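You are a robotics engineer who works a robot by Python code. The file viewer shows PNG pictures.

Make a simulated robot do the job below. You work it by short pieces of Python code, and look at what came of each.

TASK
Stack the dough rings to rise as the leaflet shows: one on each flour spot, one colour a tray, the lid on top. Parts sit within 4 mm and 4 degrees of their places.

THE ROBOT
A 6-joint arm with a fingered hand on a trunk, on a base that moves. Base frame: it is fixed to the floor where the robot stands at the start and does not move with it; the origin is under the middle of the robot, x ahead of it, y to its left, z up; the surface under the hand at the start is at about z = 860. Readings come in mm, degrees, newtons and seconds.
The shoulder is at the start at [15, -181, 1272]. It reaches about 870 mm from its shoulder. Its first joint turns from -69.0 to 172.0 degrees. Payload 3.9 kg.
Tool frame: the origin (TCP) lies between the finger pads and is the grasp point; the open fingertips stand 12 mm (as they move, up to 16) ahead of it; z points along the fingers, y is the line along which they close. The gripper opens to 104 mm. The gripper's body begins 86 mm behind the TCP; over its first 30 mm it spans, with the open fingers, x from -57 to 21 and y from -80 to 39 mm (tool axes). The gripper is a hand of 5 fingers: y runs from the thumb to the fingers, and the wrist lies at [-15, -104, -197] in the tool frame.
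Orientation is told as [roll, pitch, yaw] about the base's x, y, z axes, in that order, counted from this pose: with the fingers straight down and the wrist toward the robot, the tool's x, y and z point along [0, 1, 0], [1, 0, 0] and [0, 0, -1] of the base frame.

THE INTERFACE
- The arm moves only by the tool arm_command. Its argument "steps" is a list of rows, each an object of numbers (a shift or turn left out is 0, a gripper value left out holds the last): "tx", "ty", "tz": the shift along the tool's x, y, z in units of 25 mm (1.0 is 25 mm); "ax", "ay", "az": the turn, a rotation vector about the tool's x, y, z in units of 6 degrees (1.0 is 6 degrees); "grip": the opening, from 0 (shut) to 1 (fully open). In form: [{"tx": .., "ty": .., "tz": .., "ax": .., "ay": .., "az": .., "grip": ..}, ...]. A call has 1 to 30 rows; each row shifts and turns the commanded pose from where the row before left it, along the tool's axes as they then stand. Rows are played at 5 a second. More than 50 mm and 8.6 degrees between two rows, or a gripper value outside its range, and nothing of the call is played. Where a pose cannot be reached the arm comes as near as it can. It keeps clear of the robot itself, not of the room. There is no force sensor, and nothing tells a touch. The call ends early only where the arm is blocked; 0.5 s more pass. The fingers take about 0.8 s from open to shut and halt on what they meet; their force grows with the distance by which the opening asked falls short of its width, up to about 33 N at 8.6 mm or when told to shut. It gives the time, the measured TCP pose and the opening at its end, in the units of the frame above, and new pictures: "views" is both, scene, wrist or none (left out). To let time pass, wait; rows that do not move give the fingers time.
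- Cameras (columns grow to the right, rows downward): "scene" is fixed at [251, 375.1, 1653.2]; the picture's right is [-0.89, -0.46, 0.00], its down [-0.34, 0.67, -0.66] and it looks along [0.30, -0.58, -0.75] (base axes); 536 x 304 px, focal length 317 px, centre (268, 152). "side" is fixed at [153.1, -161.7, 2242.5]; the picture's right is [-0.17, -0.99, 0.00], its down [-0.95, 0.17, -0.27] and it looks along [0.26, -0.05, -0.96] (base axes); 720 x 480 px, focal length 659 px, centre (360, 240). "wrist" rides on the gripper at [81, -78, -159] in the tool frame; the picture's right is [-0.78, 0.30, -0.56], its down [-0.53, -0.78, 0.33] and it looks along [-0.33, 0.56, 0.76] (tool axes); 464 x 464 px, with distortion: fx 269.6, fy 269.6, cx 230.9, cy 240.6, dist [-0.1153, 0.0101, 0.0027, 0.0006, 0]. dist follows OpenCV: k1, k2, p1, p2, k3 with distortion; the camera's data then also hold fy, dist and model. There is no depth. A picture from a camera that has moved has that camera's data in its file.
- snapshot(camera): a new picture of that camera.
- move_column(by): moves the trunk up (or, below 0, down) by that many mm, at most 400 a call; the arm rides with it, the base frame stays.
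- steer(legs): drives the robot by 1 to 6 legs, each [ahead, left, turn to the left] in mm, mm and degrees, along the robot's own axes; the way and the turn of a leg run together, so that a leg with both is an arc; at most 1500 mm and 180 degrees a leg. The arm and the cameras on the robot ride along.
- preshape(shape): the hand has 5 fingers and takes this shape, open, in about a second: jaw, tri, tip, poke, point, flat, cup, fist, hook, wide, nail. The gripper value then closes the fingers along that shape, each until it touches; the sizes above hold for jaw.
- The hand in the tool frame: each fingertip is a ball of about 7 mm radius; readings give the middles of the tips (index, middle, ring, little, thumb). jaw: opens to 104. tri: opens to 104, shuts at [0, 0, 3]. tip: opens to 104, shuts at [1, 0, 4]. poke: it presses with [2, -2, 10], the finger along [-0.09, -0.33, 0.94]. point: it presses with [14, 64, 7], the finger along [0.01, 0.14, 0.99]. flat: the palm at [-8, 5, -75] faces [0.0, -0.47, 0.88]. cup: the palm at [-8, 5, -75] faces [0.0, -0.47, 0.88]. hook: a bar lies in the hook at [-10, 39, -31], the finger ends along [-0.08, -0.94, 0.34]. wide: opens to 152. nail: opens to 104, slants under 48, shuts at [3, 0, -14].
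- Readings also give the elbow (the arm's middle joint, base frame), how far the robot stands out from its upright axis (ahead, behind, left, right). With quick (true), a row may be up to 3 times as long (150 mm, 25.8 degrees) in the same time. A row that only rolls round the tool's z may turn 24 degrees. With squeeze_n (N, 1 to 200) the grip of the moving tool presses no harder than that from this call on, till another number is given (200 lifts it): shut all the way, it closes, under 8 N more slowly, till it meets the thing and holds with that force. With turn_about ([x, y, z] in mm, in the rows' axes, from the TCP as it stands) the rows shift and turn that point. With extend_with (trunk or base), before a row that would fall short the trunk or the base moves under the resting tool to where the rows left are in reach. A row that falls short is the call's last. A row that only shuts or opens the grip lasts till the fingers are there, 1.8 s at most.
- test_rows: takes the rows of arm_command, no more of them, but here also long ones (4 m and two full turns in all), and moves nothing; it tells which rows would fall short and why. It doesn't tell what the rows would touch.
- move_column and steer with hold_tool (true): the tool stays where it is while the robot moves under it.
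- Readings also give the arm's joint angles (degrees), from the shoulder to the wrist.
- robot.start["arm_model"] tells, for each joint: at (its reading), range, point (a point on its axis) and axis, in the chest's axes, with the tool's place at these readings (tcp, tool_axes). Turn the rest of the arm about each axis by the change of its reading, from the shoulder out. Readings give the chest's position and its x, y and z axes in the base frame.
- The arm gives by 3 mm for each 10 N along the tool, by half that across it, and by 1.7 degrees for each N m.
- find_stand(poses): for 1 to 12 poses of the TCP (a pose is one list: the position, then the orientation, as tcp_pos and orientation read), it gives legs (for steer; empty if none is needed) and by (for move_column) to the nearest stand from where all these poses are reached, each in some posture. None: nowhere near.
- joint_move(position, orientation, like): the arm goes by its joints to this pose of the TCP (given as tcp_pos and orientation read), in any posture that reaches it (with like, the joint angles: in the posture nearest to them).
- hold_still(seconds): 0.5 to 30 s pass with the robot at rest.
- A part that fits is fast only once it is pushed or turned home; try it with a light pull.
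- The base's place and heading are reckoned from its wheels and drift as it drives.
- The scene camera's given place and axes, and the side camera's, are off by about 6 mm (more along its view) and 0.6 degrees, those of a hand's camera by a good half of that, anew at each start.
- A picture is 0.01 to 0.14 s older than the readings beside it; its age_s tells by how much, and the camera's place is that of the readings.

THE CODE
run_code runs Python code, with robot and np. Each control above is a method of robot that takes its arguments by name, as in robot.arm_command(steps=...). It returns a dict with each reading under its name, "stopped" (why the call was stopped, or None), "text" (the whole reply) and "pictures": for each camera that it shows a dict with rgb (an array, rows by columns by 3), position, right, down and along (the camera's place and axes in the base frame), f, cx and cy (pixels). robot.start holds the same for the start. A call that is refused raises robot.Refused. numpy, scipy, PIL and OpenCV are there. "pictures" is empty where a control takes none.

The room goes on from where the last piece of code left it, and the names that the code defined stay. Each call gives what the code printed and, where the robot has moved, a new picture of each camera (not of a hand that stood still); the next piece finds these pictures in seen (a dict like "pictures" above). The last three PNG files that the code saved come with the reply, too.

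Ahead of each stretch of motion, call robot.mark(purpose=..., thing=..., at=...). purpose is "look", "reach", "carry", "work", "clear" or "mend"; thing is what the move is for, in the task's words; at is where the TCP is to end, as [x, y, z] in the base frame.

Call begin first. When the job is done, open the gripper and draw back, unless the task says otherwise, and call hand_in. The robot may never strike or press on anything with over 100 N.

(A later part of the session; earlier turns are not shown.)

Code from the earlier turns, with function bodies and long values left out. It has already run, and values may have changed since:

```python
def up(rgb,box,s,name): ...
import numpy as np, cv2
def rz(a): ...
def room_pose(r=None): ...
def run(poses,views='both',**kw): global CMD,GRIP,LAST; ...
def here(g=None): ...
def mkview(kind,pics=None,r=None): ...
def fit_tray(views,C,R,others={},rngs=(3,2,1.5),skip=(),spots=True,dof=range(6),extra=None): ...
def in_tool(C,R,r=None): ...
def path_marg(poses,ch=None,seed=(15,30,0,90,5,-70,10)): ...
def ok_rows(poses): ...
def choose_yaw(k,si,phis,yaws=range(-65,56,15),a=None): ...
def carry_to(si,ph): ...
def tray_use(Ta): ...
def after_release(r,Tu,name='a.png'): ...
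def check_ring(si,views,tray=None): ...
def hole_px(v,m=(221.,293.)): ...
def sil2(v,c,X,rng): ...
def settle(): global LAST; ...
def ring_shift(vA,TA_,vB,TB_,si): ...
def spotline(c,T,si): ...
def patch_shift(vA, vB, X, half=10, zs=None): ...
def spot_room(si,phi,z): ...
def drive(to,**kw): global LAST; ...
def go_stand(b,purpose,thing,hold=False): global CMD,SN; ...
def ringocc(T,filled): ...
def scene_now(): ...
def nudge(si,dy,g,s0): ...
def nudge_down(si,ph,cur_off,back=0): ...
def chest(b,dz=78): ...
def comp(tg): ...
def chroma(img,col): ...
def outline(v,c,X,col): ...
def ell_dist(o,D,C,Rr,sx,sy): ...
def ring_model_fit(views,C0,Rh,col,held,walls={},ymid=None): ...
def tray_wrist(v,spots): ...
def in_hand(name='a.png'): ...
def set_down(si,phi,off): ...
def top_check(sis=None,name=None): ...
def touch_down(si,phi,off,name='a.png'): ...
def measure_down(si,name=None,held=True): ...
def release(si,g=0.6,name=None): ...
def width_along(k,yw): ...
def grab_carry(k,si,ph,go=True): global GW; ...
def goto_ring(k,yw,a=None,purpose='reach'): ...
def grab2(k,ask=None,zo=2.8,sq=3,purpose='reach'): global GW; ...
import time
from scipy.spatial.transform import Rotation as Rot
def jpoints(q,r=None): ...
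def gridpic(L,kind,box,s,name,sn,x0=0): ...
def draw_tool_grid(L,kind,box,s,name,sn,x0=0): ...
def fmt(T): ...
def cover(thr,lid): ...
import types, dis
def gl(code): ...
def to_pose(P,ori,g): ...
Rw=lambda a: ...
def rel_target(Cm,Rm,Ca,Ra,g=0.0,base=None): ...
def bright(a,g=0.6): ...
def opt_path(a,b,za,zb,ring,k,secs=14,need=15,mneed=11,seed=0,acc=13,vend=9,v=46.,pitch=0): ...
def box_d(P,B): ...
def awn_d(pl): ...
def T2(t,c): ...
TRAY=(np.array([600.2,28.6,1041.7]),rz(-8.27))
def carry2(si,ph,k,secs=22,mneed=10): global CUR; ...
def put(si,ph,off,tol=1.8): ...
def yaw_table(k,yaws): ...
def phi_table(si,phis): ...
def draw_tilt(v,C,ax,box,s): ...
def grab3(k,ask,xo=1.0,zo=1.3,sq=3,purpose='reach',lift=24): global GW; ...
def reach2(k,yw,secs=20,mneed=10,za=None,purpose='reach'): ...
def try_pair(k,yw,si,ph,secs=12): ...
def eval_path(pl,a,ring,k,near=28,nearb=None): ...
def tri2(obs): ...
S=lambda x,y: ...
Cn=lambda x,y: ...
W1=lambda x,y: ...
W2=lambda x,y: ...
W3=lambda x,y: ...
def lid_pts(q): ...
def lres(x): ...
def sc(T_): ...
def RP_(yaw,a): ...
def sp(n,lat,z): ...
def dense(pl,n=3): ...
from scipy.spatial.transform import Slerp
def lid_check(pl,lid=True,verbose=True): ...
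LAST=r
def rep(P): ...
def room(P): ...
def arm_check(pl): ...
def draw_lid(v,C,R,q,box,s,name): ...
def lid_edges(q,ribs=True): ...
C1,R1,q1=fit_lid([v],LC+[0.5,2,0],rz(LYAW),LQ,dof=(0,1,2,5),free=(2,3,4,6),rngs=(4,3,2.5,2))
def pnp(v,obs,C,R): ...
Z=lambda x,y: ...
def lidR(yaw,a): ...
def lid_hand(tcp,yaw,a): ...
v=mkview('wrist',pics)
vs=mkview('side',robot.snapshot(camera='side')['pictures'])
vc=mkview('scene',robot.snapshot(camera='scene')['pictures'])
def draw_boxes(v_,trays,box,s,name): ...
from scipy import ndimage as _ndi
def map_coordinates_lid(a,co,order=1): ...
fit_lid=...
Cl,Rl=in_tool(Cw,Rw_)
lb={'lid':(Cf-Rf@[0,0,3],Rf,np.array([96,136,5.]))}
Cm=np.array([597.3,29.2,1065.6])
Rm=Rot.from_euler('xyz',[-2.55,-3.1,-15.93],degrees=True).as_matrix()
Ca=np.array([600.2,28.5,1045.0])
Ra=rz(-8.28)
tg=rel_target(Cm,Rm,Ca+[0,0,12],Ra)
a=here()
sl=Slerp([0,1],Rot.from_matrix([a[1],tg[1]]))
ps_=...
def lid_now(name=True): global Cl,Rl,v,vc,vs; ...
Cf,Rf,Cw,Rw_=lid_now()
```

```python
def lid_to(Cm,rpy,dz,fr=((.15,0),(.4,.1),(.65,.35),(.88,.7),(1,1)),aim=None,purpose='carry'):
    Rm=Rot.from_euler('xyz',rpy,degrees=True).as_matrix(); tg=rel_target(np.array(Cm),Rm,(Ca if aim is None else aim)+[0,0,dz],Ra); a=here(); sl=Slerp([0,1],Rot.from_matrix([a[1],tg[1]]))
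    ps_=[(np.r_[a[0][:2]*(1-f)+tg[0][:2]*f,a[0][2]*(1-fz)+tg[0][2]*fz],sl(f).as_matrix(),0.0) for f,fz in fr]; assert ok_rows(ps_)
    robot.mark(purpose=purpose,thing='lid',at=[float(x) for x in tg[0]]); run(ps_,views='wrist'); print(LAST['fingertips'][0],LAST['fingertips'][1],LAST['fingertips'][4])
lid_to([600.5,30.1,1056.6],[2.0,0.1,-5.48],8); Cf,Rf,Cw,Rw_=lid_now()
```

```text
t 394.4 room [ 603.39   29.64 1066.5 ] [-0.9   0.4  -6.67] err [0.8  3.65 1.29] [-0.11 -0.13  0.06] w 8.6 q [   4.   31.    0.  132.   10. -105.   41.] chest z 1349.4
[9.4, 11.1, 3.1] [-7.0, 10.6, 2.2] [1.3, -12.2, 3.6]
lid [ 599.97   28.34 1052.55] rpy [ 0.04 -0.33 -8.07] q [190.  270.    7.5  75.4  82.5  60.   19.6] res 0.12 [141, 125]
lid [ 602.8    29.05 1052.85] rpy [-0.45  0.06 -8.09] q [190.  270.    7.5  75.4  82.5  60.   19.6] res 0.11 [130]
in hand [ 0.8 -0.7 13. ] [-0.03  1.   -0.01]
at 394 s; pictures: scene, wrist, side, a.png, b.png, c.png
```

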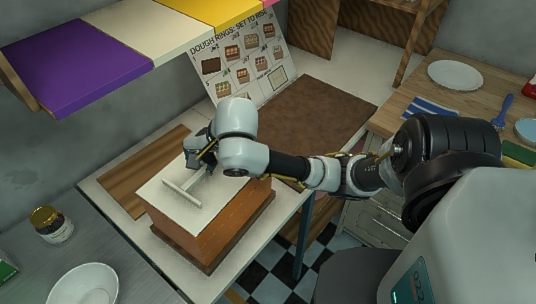

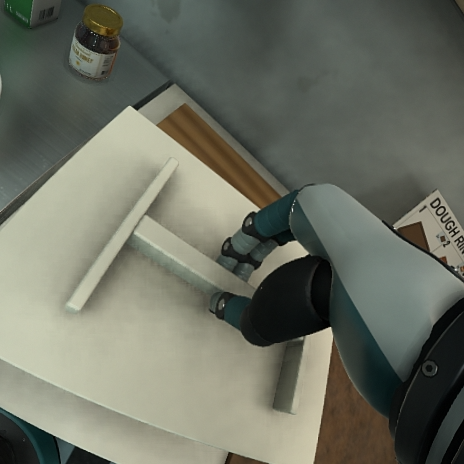

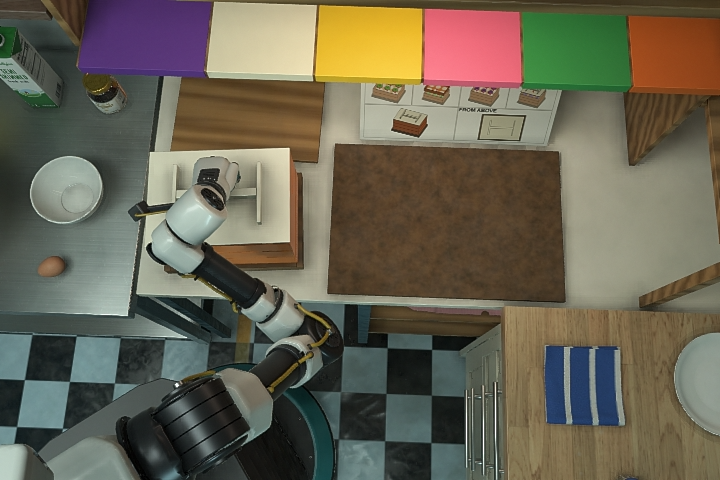

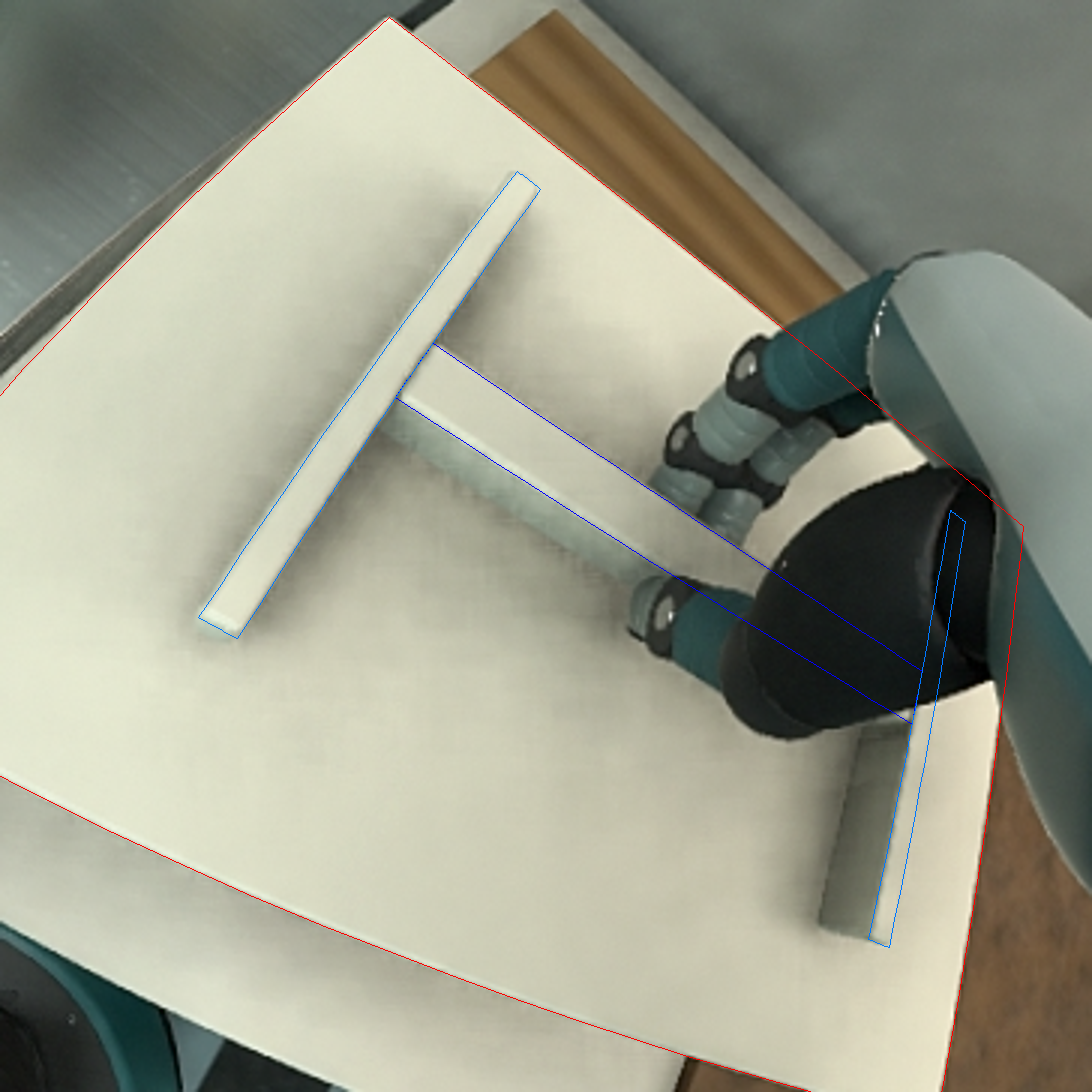

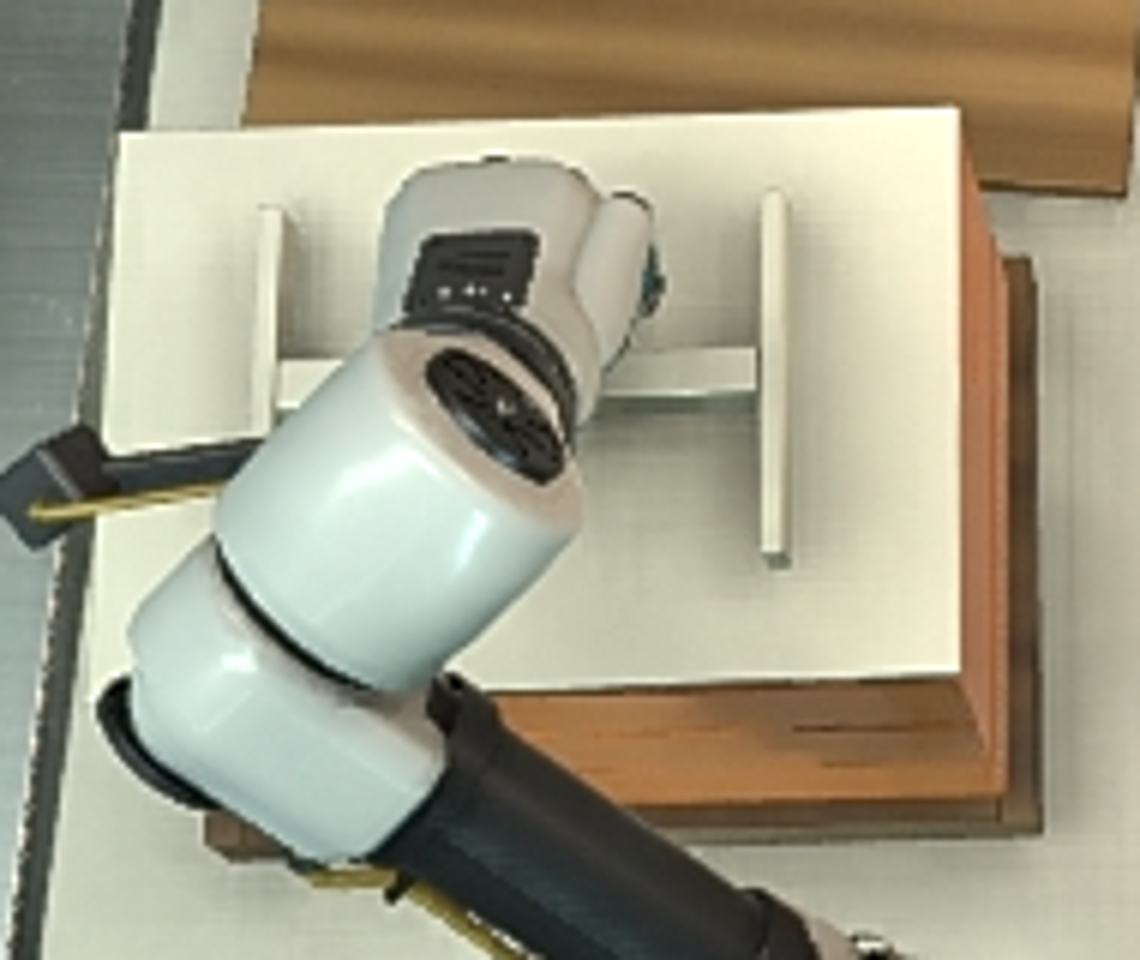

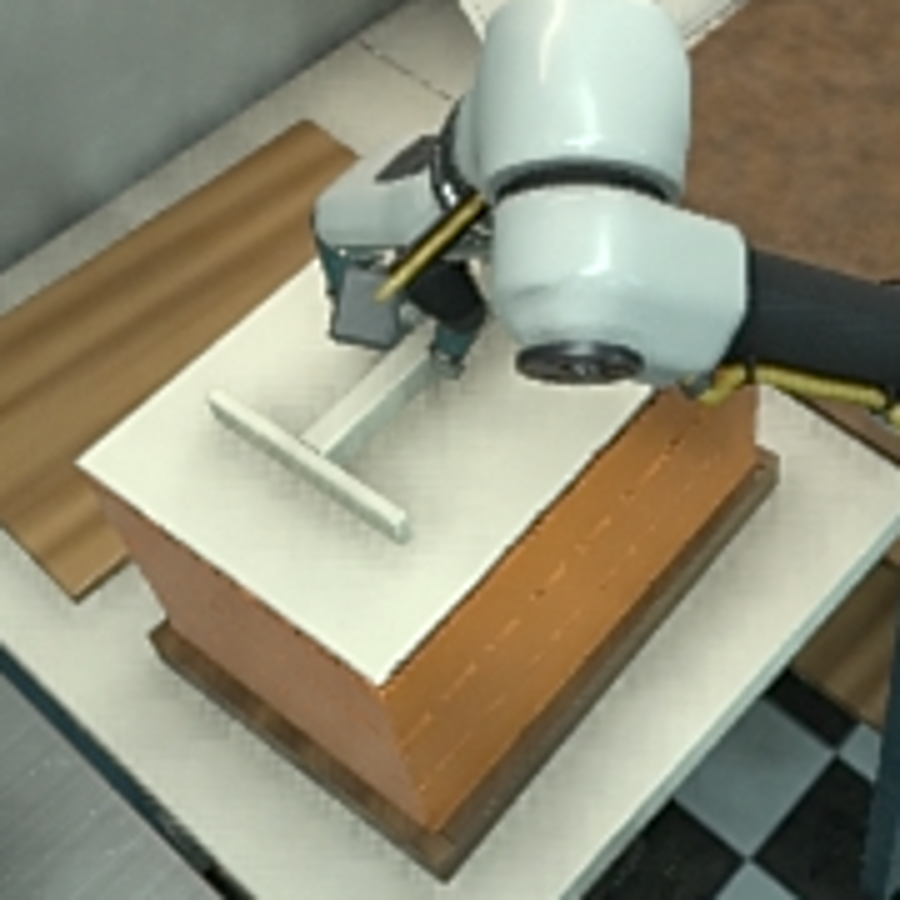

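```python
lid_to([600.0,28.3,1052.6],[-0.1,-0.1,-8.08],-1.5,fr=((.5,.15),(1,.4),(1,.65),(1,.85),(1,1)),aim=np.array([600.3,28.5,1045.])); Cf,Rf,Cw,Rw_=lid_now()
```

```text
t 395.7 room [ 603.62   27.75 1062.2 ] [-0.8  -0.1  -6.67] err [0.69 1.59 6.1 ] [-0.19 -0.72  0.26] w 9.2 q [   3.   31.    0.  132.   10. -103.   41.] chest z 1348.2
[6.5, 11.7, 3.6] [-7.0, 10.6, 2.2] [1.3, -12.2, 3.6]
lid [ 600.21   27.12 1050.79] rpy [  0.08  -0.81 -10.65] q [190.  270.    7.5  75.4  82.5  60.   19.6] res 0.11 [142, 122]
lid [ 602.16   28.06 1051.21] rpy [ -0.27  -0.26 -10.57] q [190.  270.    7.5  75.4  82.5  60.   19.6] res 0.12 [129]
in hand [ 0.3 -0.7 12.2] [-0.07  1.   -0.01]
at 396 s; pictures: scene, wrist, side, a.png, b.png, c.png
```

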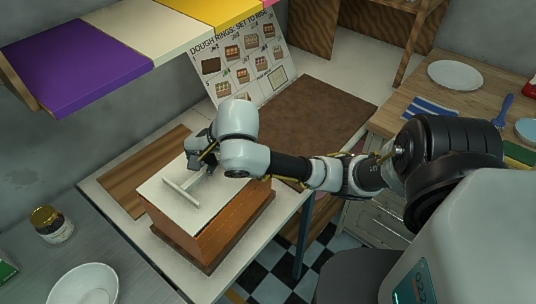

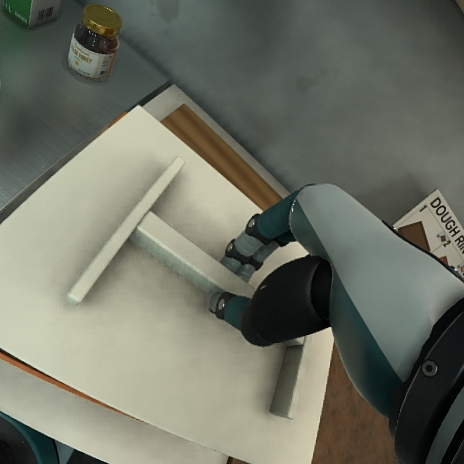

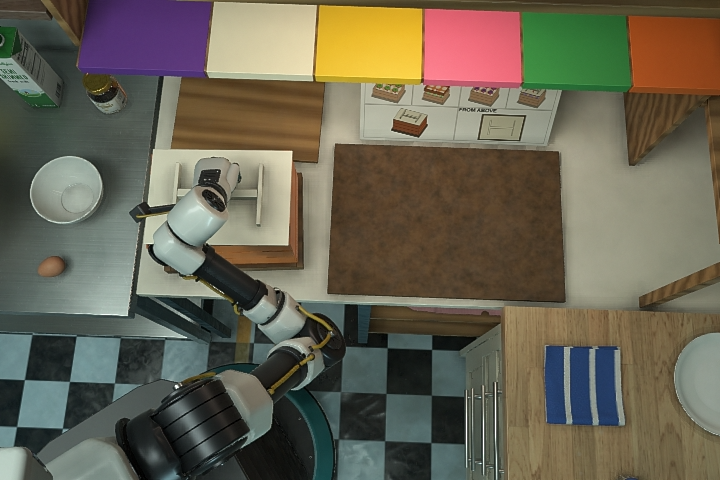

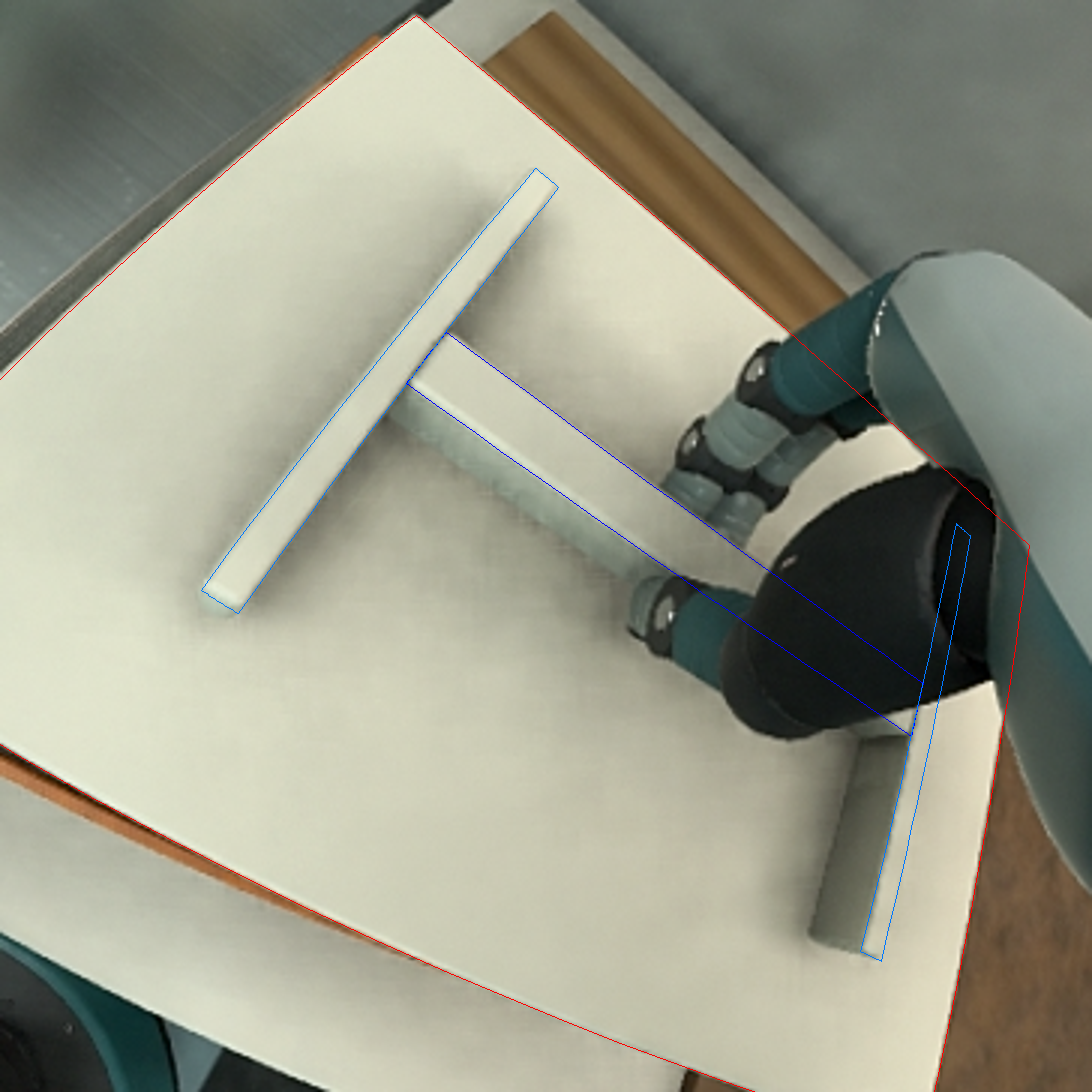

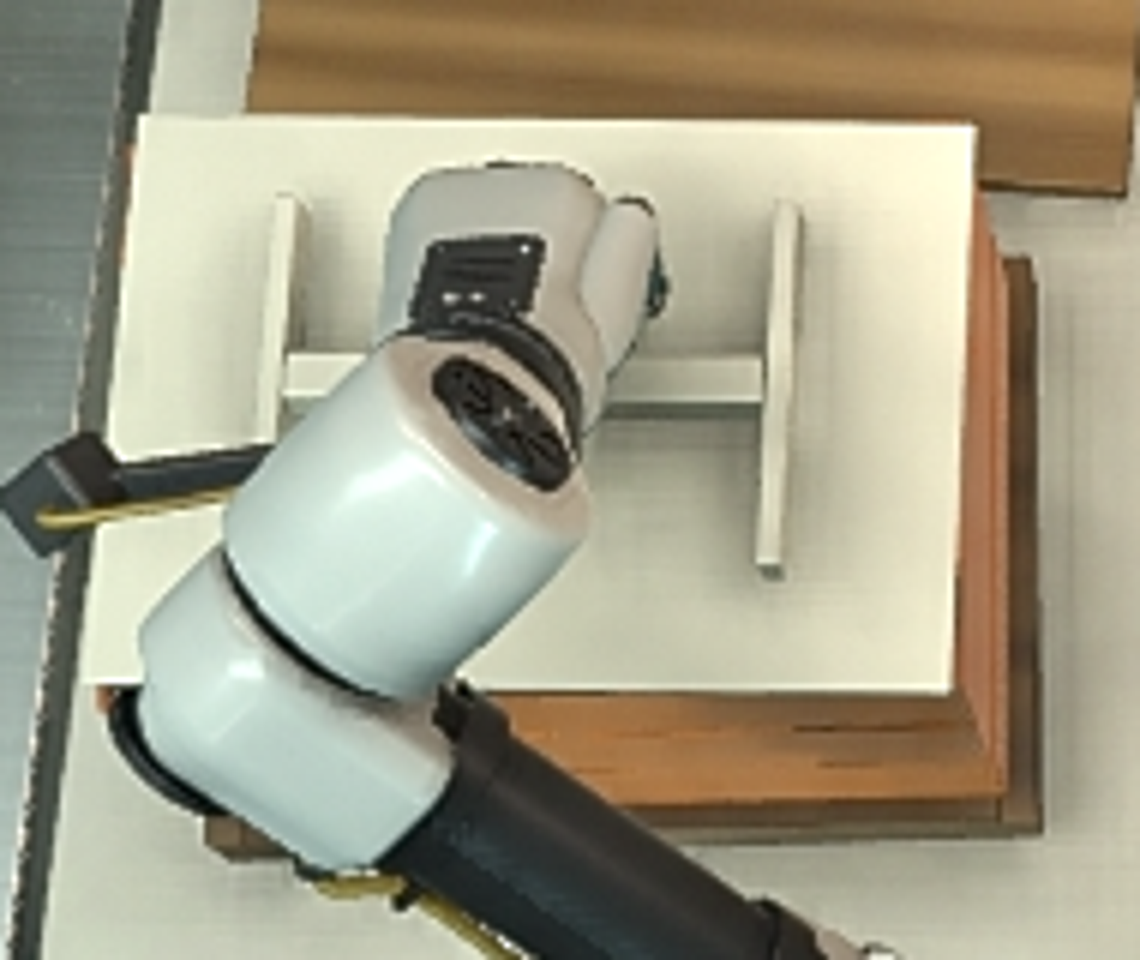

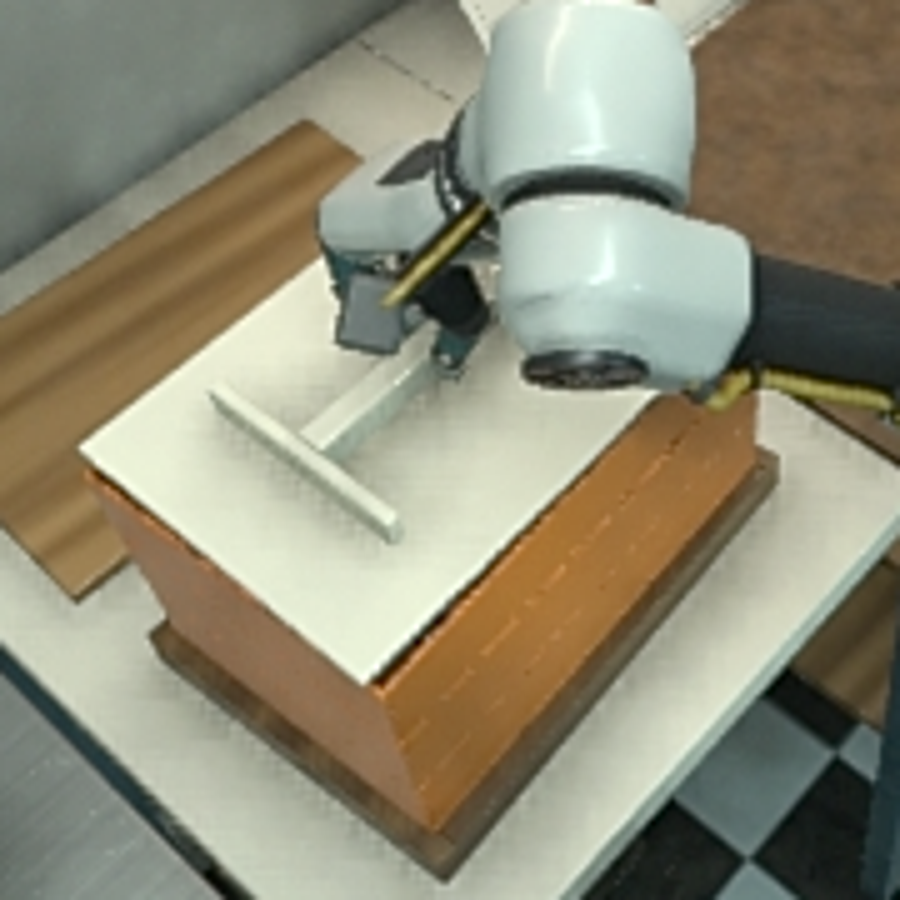

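```python
Rm=Rot.from_euler('xyz',[0,-0.2,-10.6],degrees=True).as_matrix(); tg=rel_target(np.array([600.2,27.6,1044.3]),Rm,np.array([600.3,28.5,1053.0]),Ra); a=here(); sl=Slerp([0,1],Rot.from_matrix([a[1],tg[1]]))
ps_=[(np.r_[a[0][:2]*(1-f)+tg[0][:2]*f,a[0][2]*(1-fz)+tg[0][2]*fz],sl(f).as_matrix(),0.0) for f,fz in ((0,.5),(0,.9),(.15,1),(.45,1),(.8,1),(1,1))]; assert ok_rows(ps_)
robot.mark(purpose='mend',thing='lid',at=[float(x) for x in tg[0]]); run(ps_,views='wrist',squeeze_n=12); print(LAST['fingertips'])
Cf,Rf,Cw,Rw_=lid_now()
```

```text
t 397.3 room [ 602.8    29.43 1066.3 ] [-0.8   0.5  -4.57] err [-0.32  2.29  1.51] [-0.14 -0.33  0.04] w 11.3 q [   3.   34.    0.  133.   13. -103.   42.] chest z 1349.8
[[8.2, 12.2, 3.1], [-7.6, 12.2, 3.1], [-25.0, -4.5, -65.8], [-36.9, -4.4, -70.1], [-0.3, -13.7, 2.0]]
lid [ 599.02   27.71 1052.01] rpy [ 0.78 -1.05 -2.27] q [190.  270.    7.5  75.4  82.5  60.   19.6] res 0.11 [136, 128]
lid [ 602.15   28.72 1052.61] rpy [ 0.29 -0.45 -2.12] q [190.  270.    7.5  75.4  82.5  60.   19.6] res 0.11 [138]
in hand [ 0.5 -1.1 13.3] [ 0.04  1.   -0.02]
at 397 s; pictures: scene, wrist, side, a.png, b.png, c.png
```

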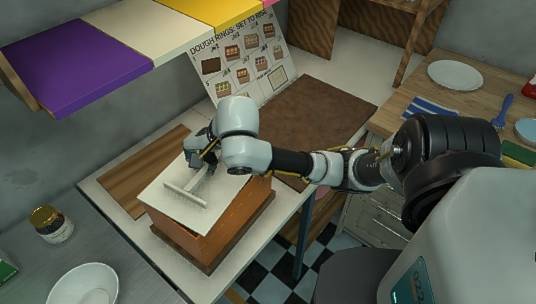

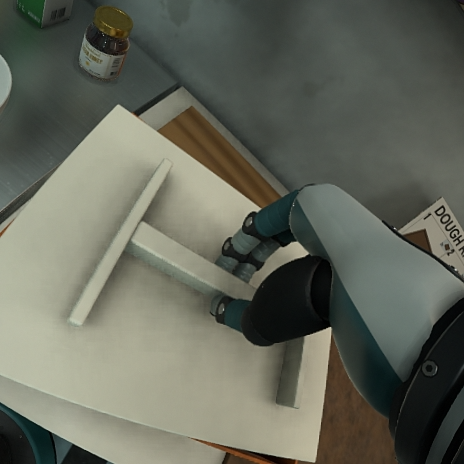

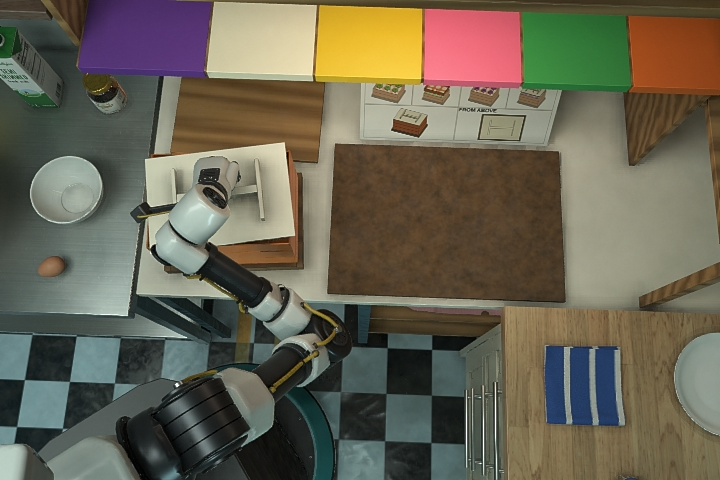

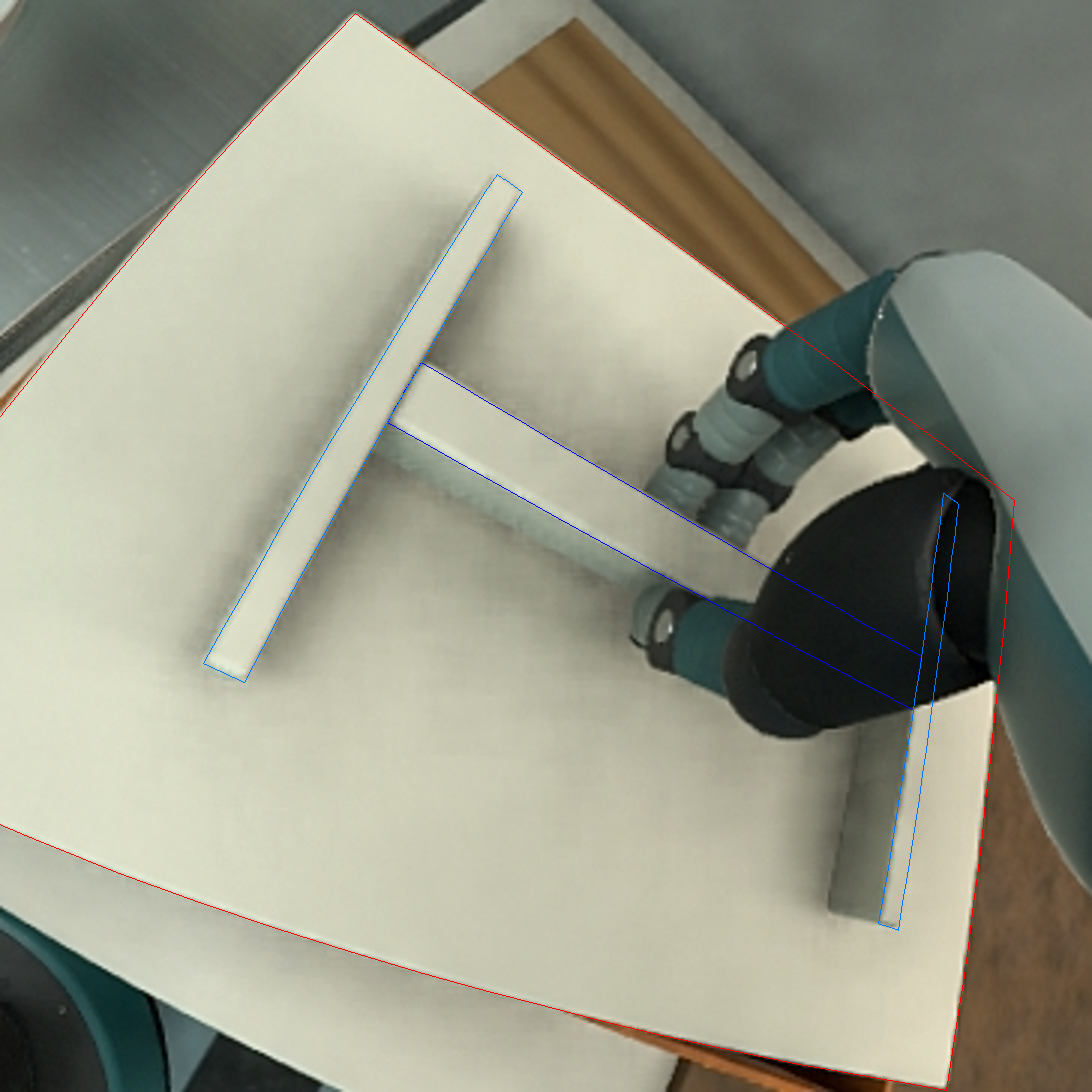

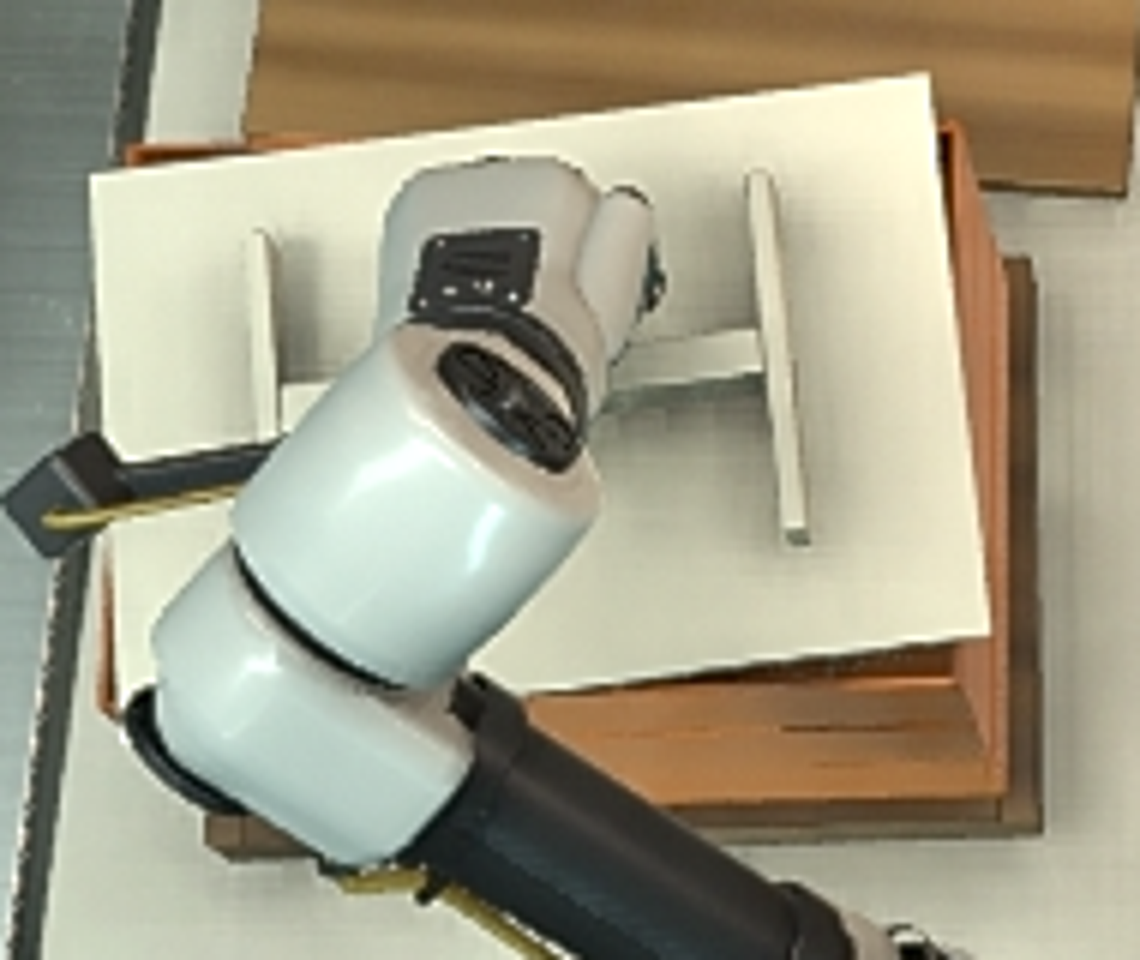

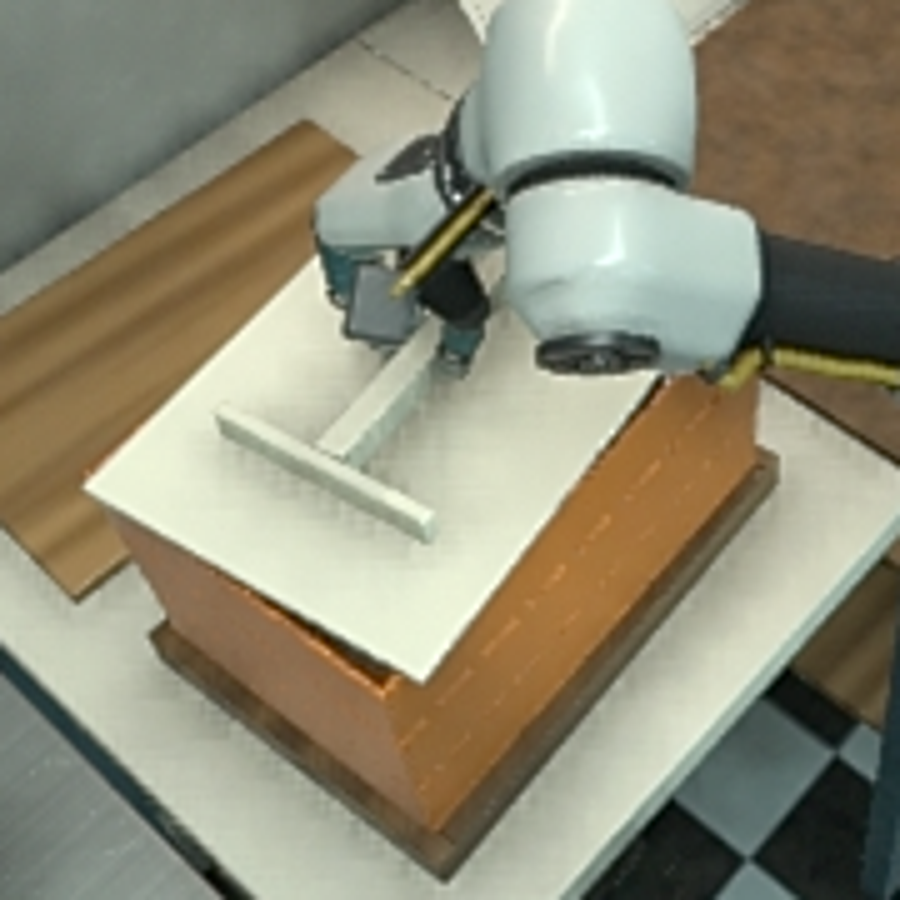

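```python
lid_to([599.2,27.7,1052.2],[0.55,-0.75,-2.25],8.5,fr=((.08,.7),(.28,1),(.52,1),(.76,1),(.93,1),(1,1)),aim=np.array([600.3,28.5,1045.]),purpose='mend'); Cf,Rf,Cw,Rw_=lid_now()
```

```text
t 398.8 room [ 604.51   28.46 1066.4 ] [ -1.5    1.7  -10.77] err [0.17 0.83 0.36] [-0.19  0.17 -0.11] w 11.8 q [   7.   27.    0.  130.    5. -109.   40.] chest z 1349.8
[8.2, 12.2, 3.1] [-7.6, 12.2, 3.1] [-0.3, -13.7, 2.0]
lid [ 601.25   27.93 1052.76] rpy [ 0.73 -0.1  -8.36] q [190.  270.    7.5  75.4  82.5  60.   19.6] res 0.13 [141, 120]
lid [ 603.74   28.53 1054.79] rpy [ 0.14  0.39 -8.77] q [190.  270.    7.5  75.4  82.5  60.   19.6] res 0.16 [135]
in hand [ 0.5 -0.9 13.3] [ 0.04  1.   -0.03]
at 399 s; pictures: scene, wrist, side, a.png, b.png, c.png
```

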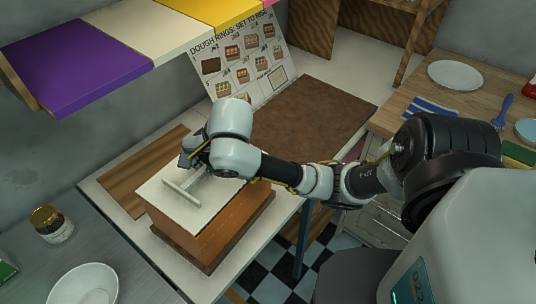

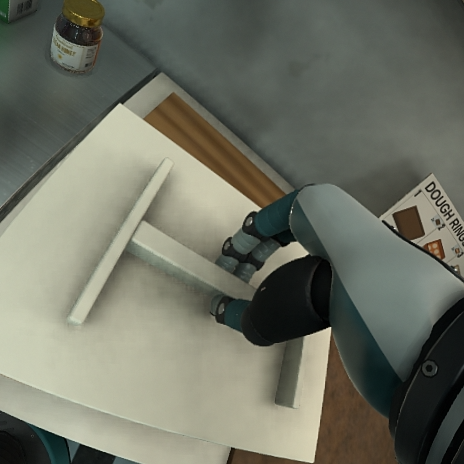

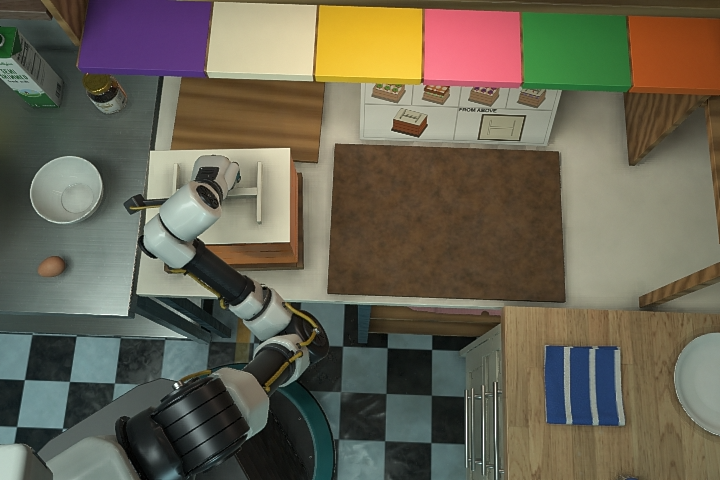

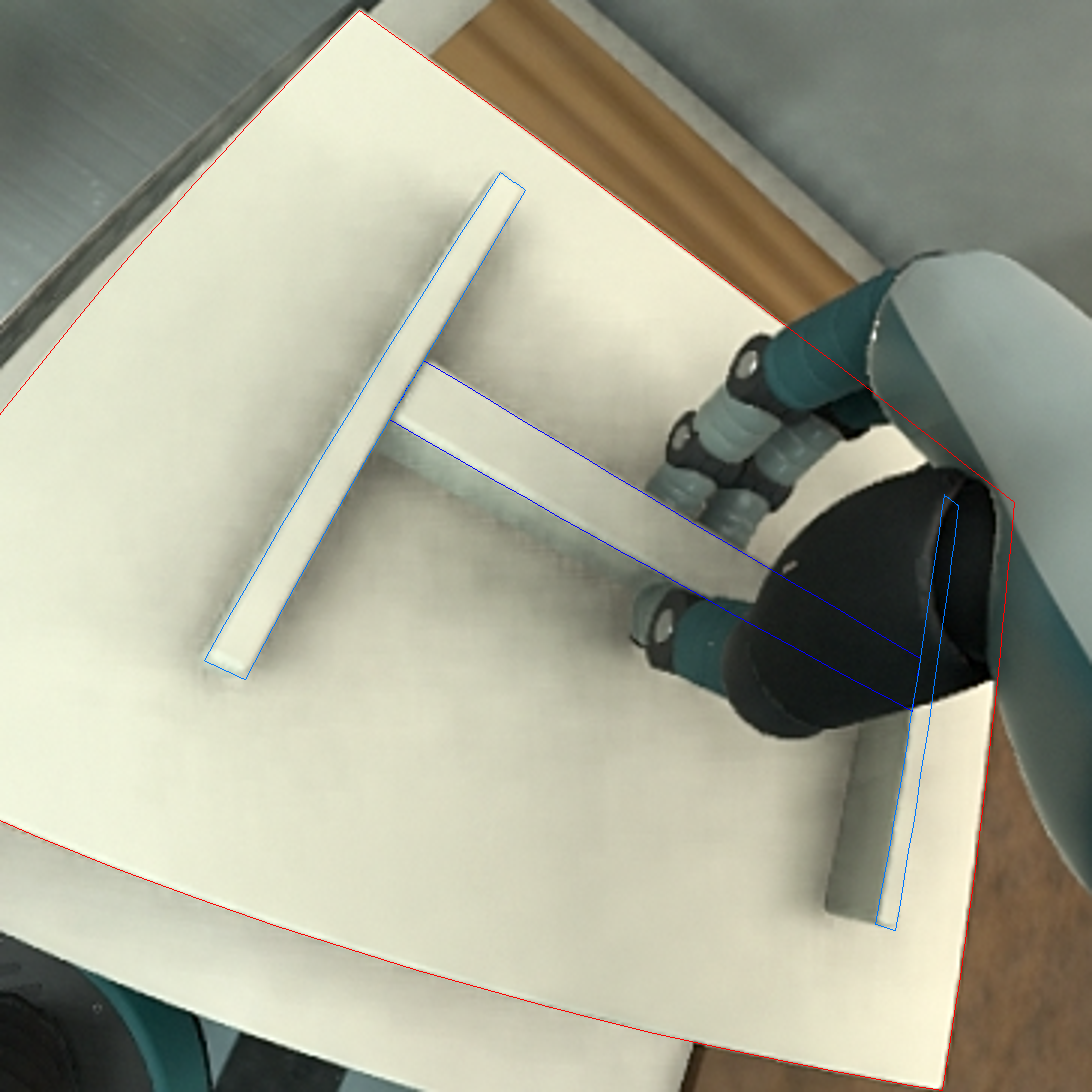

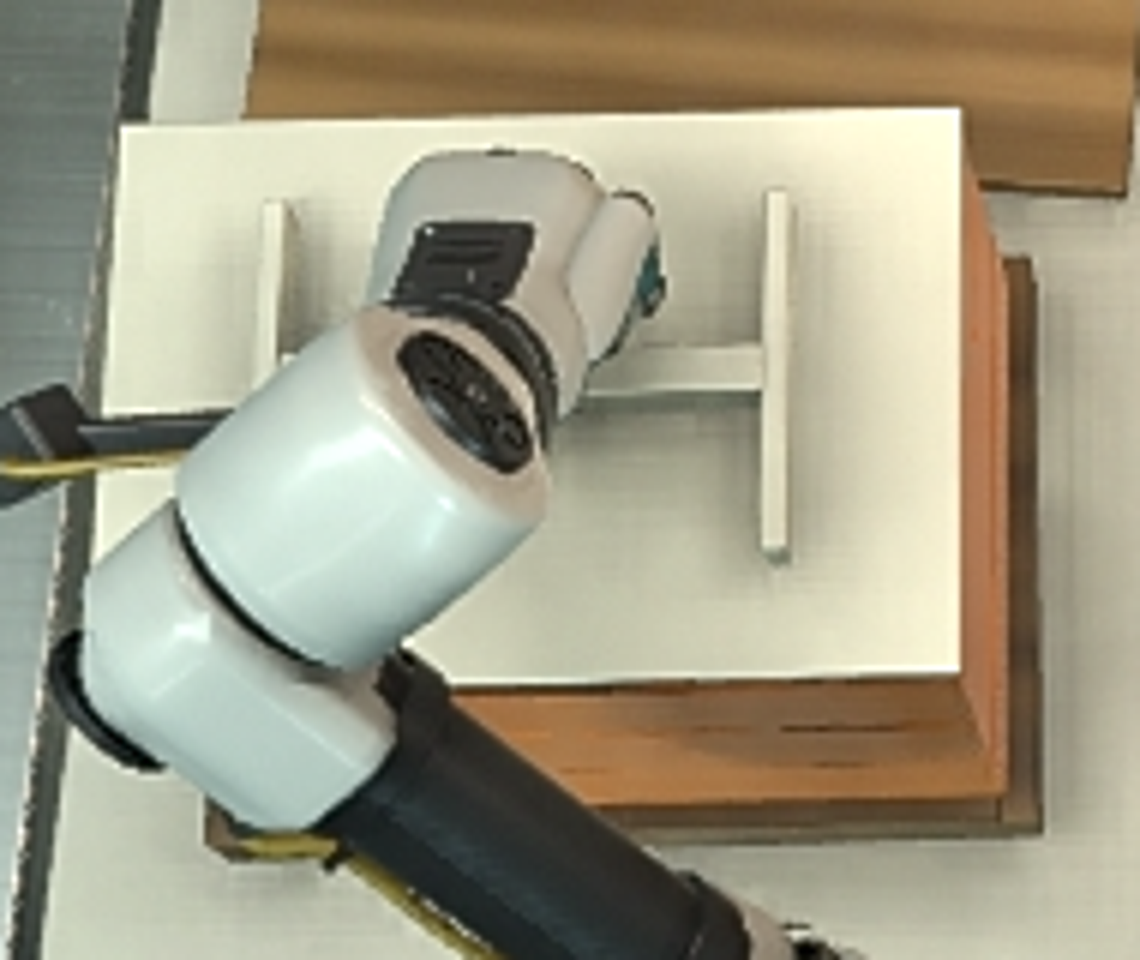

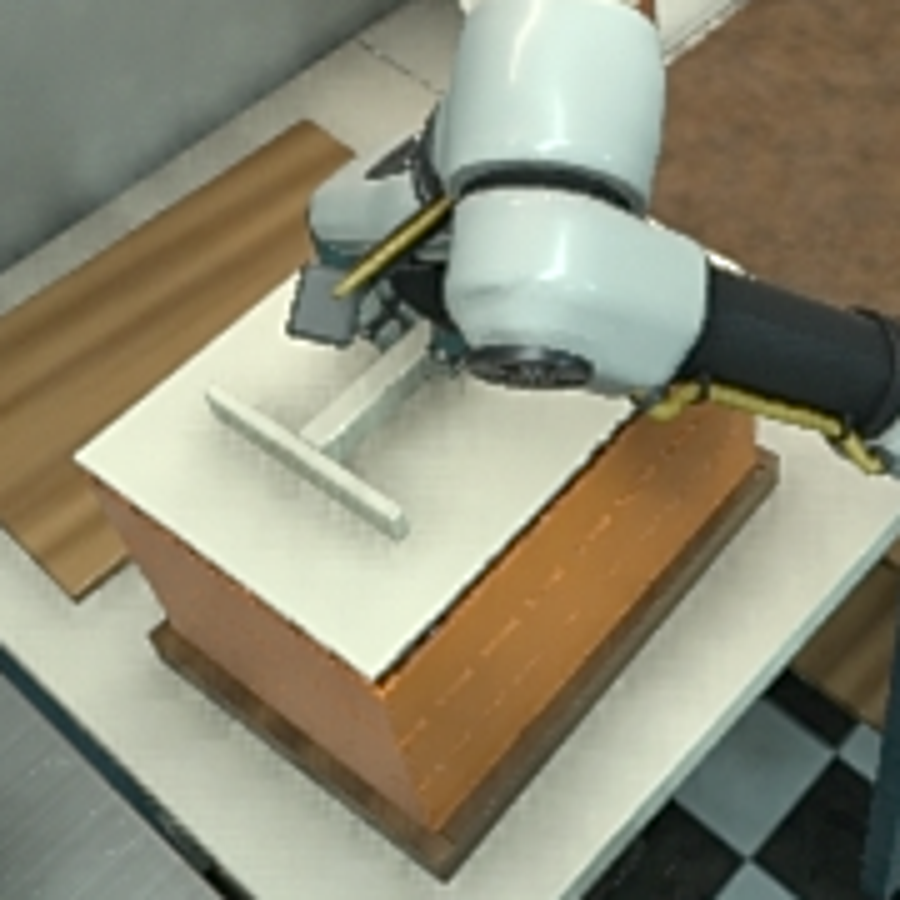

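```python
lid_to([601.3,27.9,1052.9],[0.5,0.1,-8.42],2.8,fr=((.7,0),(1,.1),(1,.4),(1,.75),(1,1)),aim=np.array([600.2,28.7,1045.])); Cf,Rf,Cw,Rw_=lid_now()
```

```text
t 400.1 room [ 602.67   31.13 1063.3 ] [ -1.9    1.3  -10.57] err [-0.54  2.58  2.36] [-0.15 -0.12 -0.04] w 11.5 q [   7.   25.    0.  130.    3. -108.   38.] chest z 1349.8
[8.1, 12.0, 4.0] [-7.6, 12.2, 3.1] [-0.3, -13.7, 2.0]
lid [ 599.57   29.69 1049.19] rpy [-0.12  0.09 -8.98] q [190.  270.    7.5  75.4  82.5  60.   19.6] res 0.14 [142, 113]
lid [ 603.02   30.02 1047.98] rpy [-0.57  0.92 -9.04] q [190.  270.    7.5  75.4  82.5  60.   19.6] res 0.19 [135]
in hand [ 0.5 -0.9 13.4] [ 0.03  1.   -0.02]
at 400 s; pictures: scene, wrist, side, a.png, b.png, c.png
```

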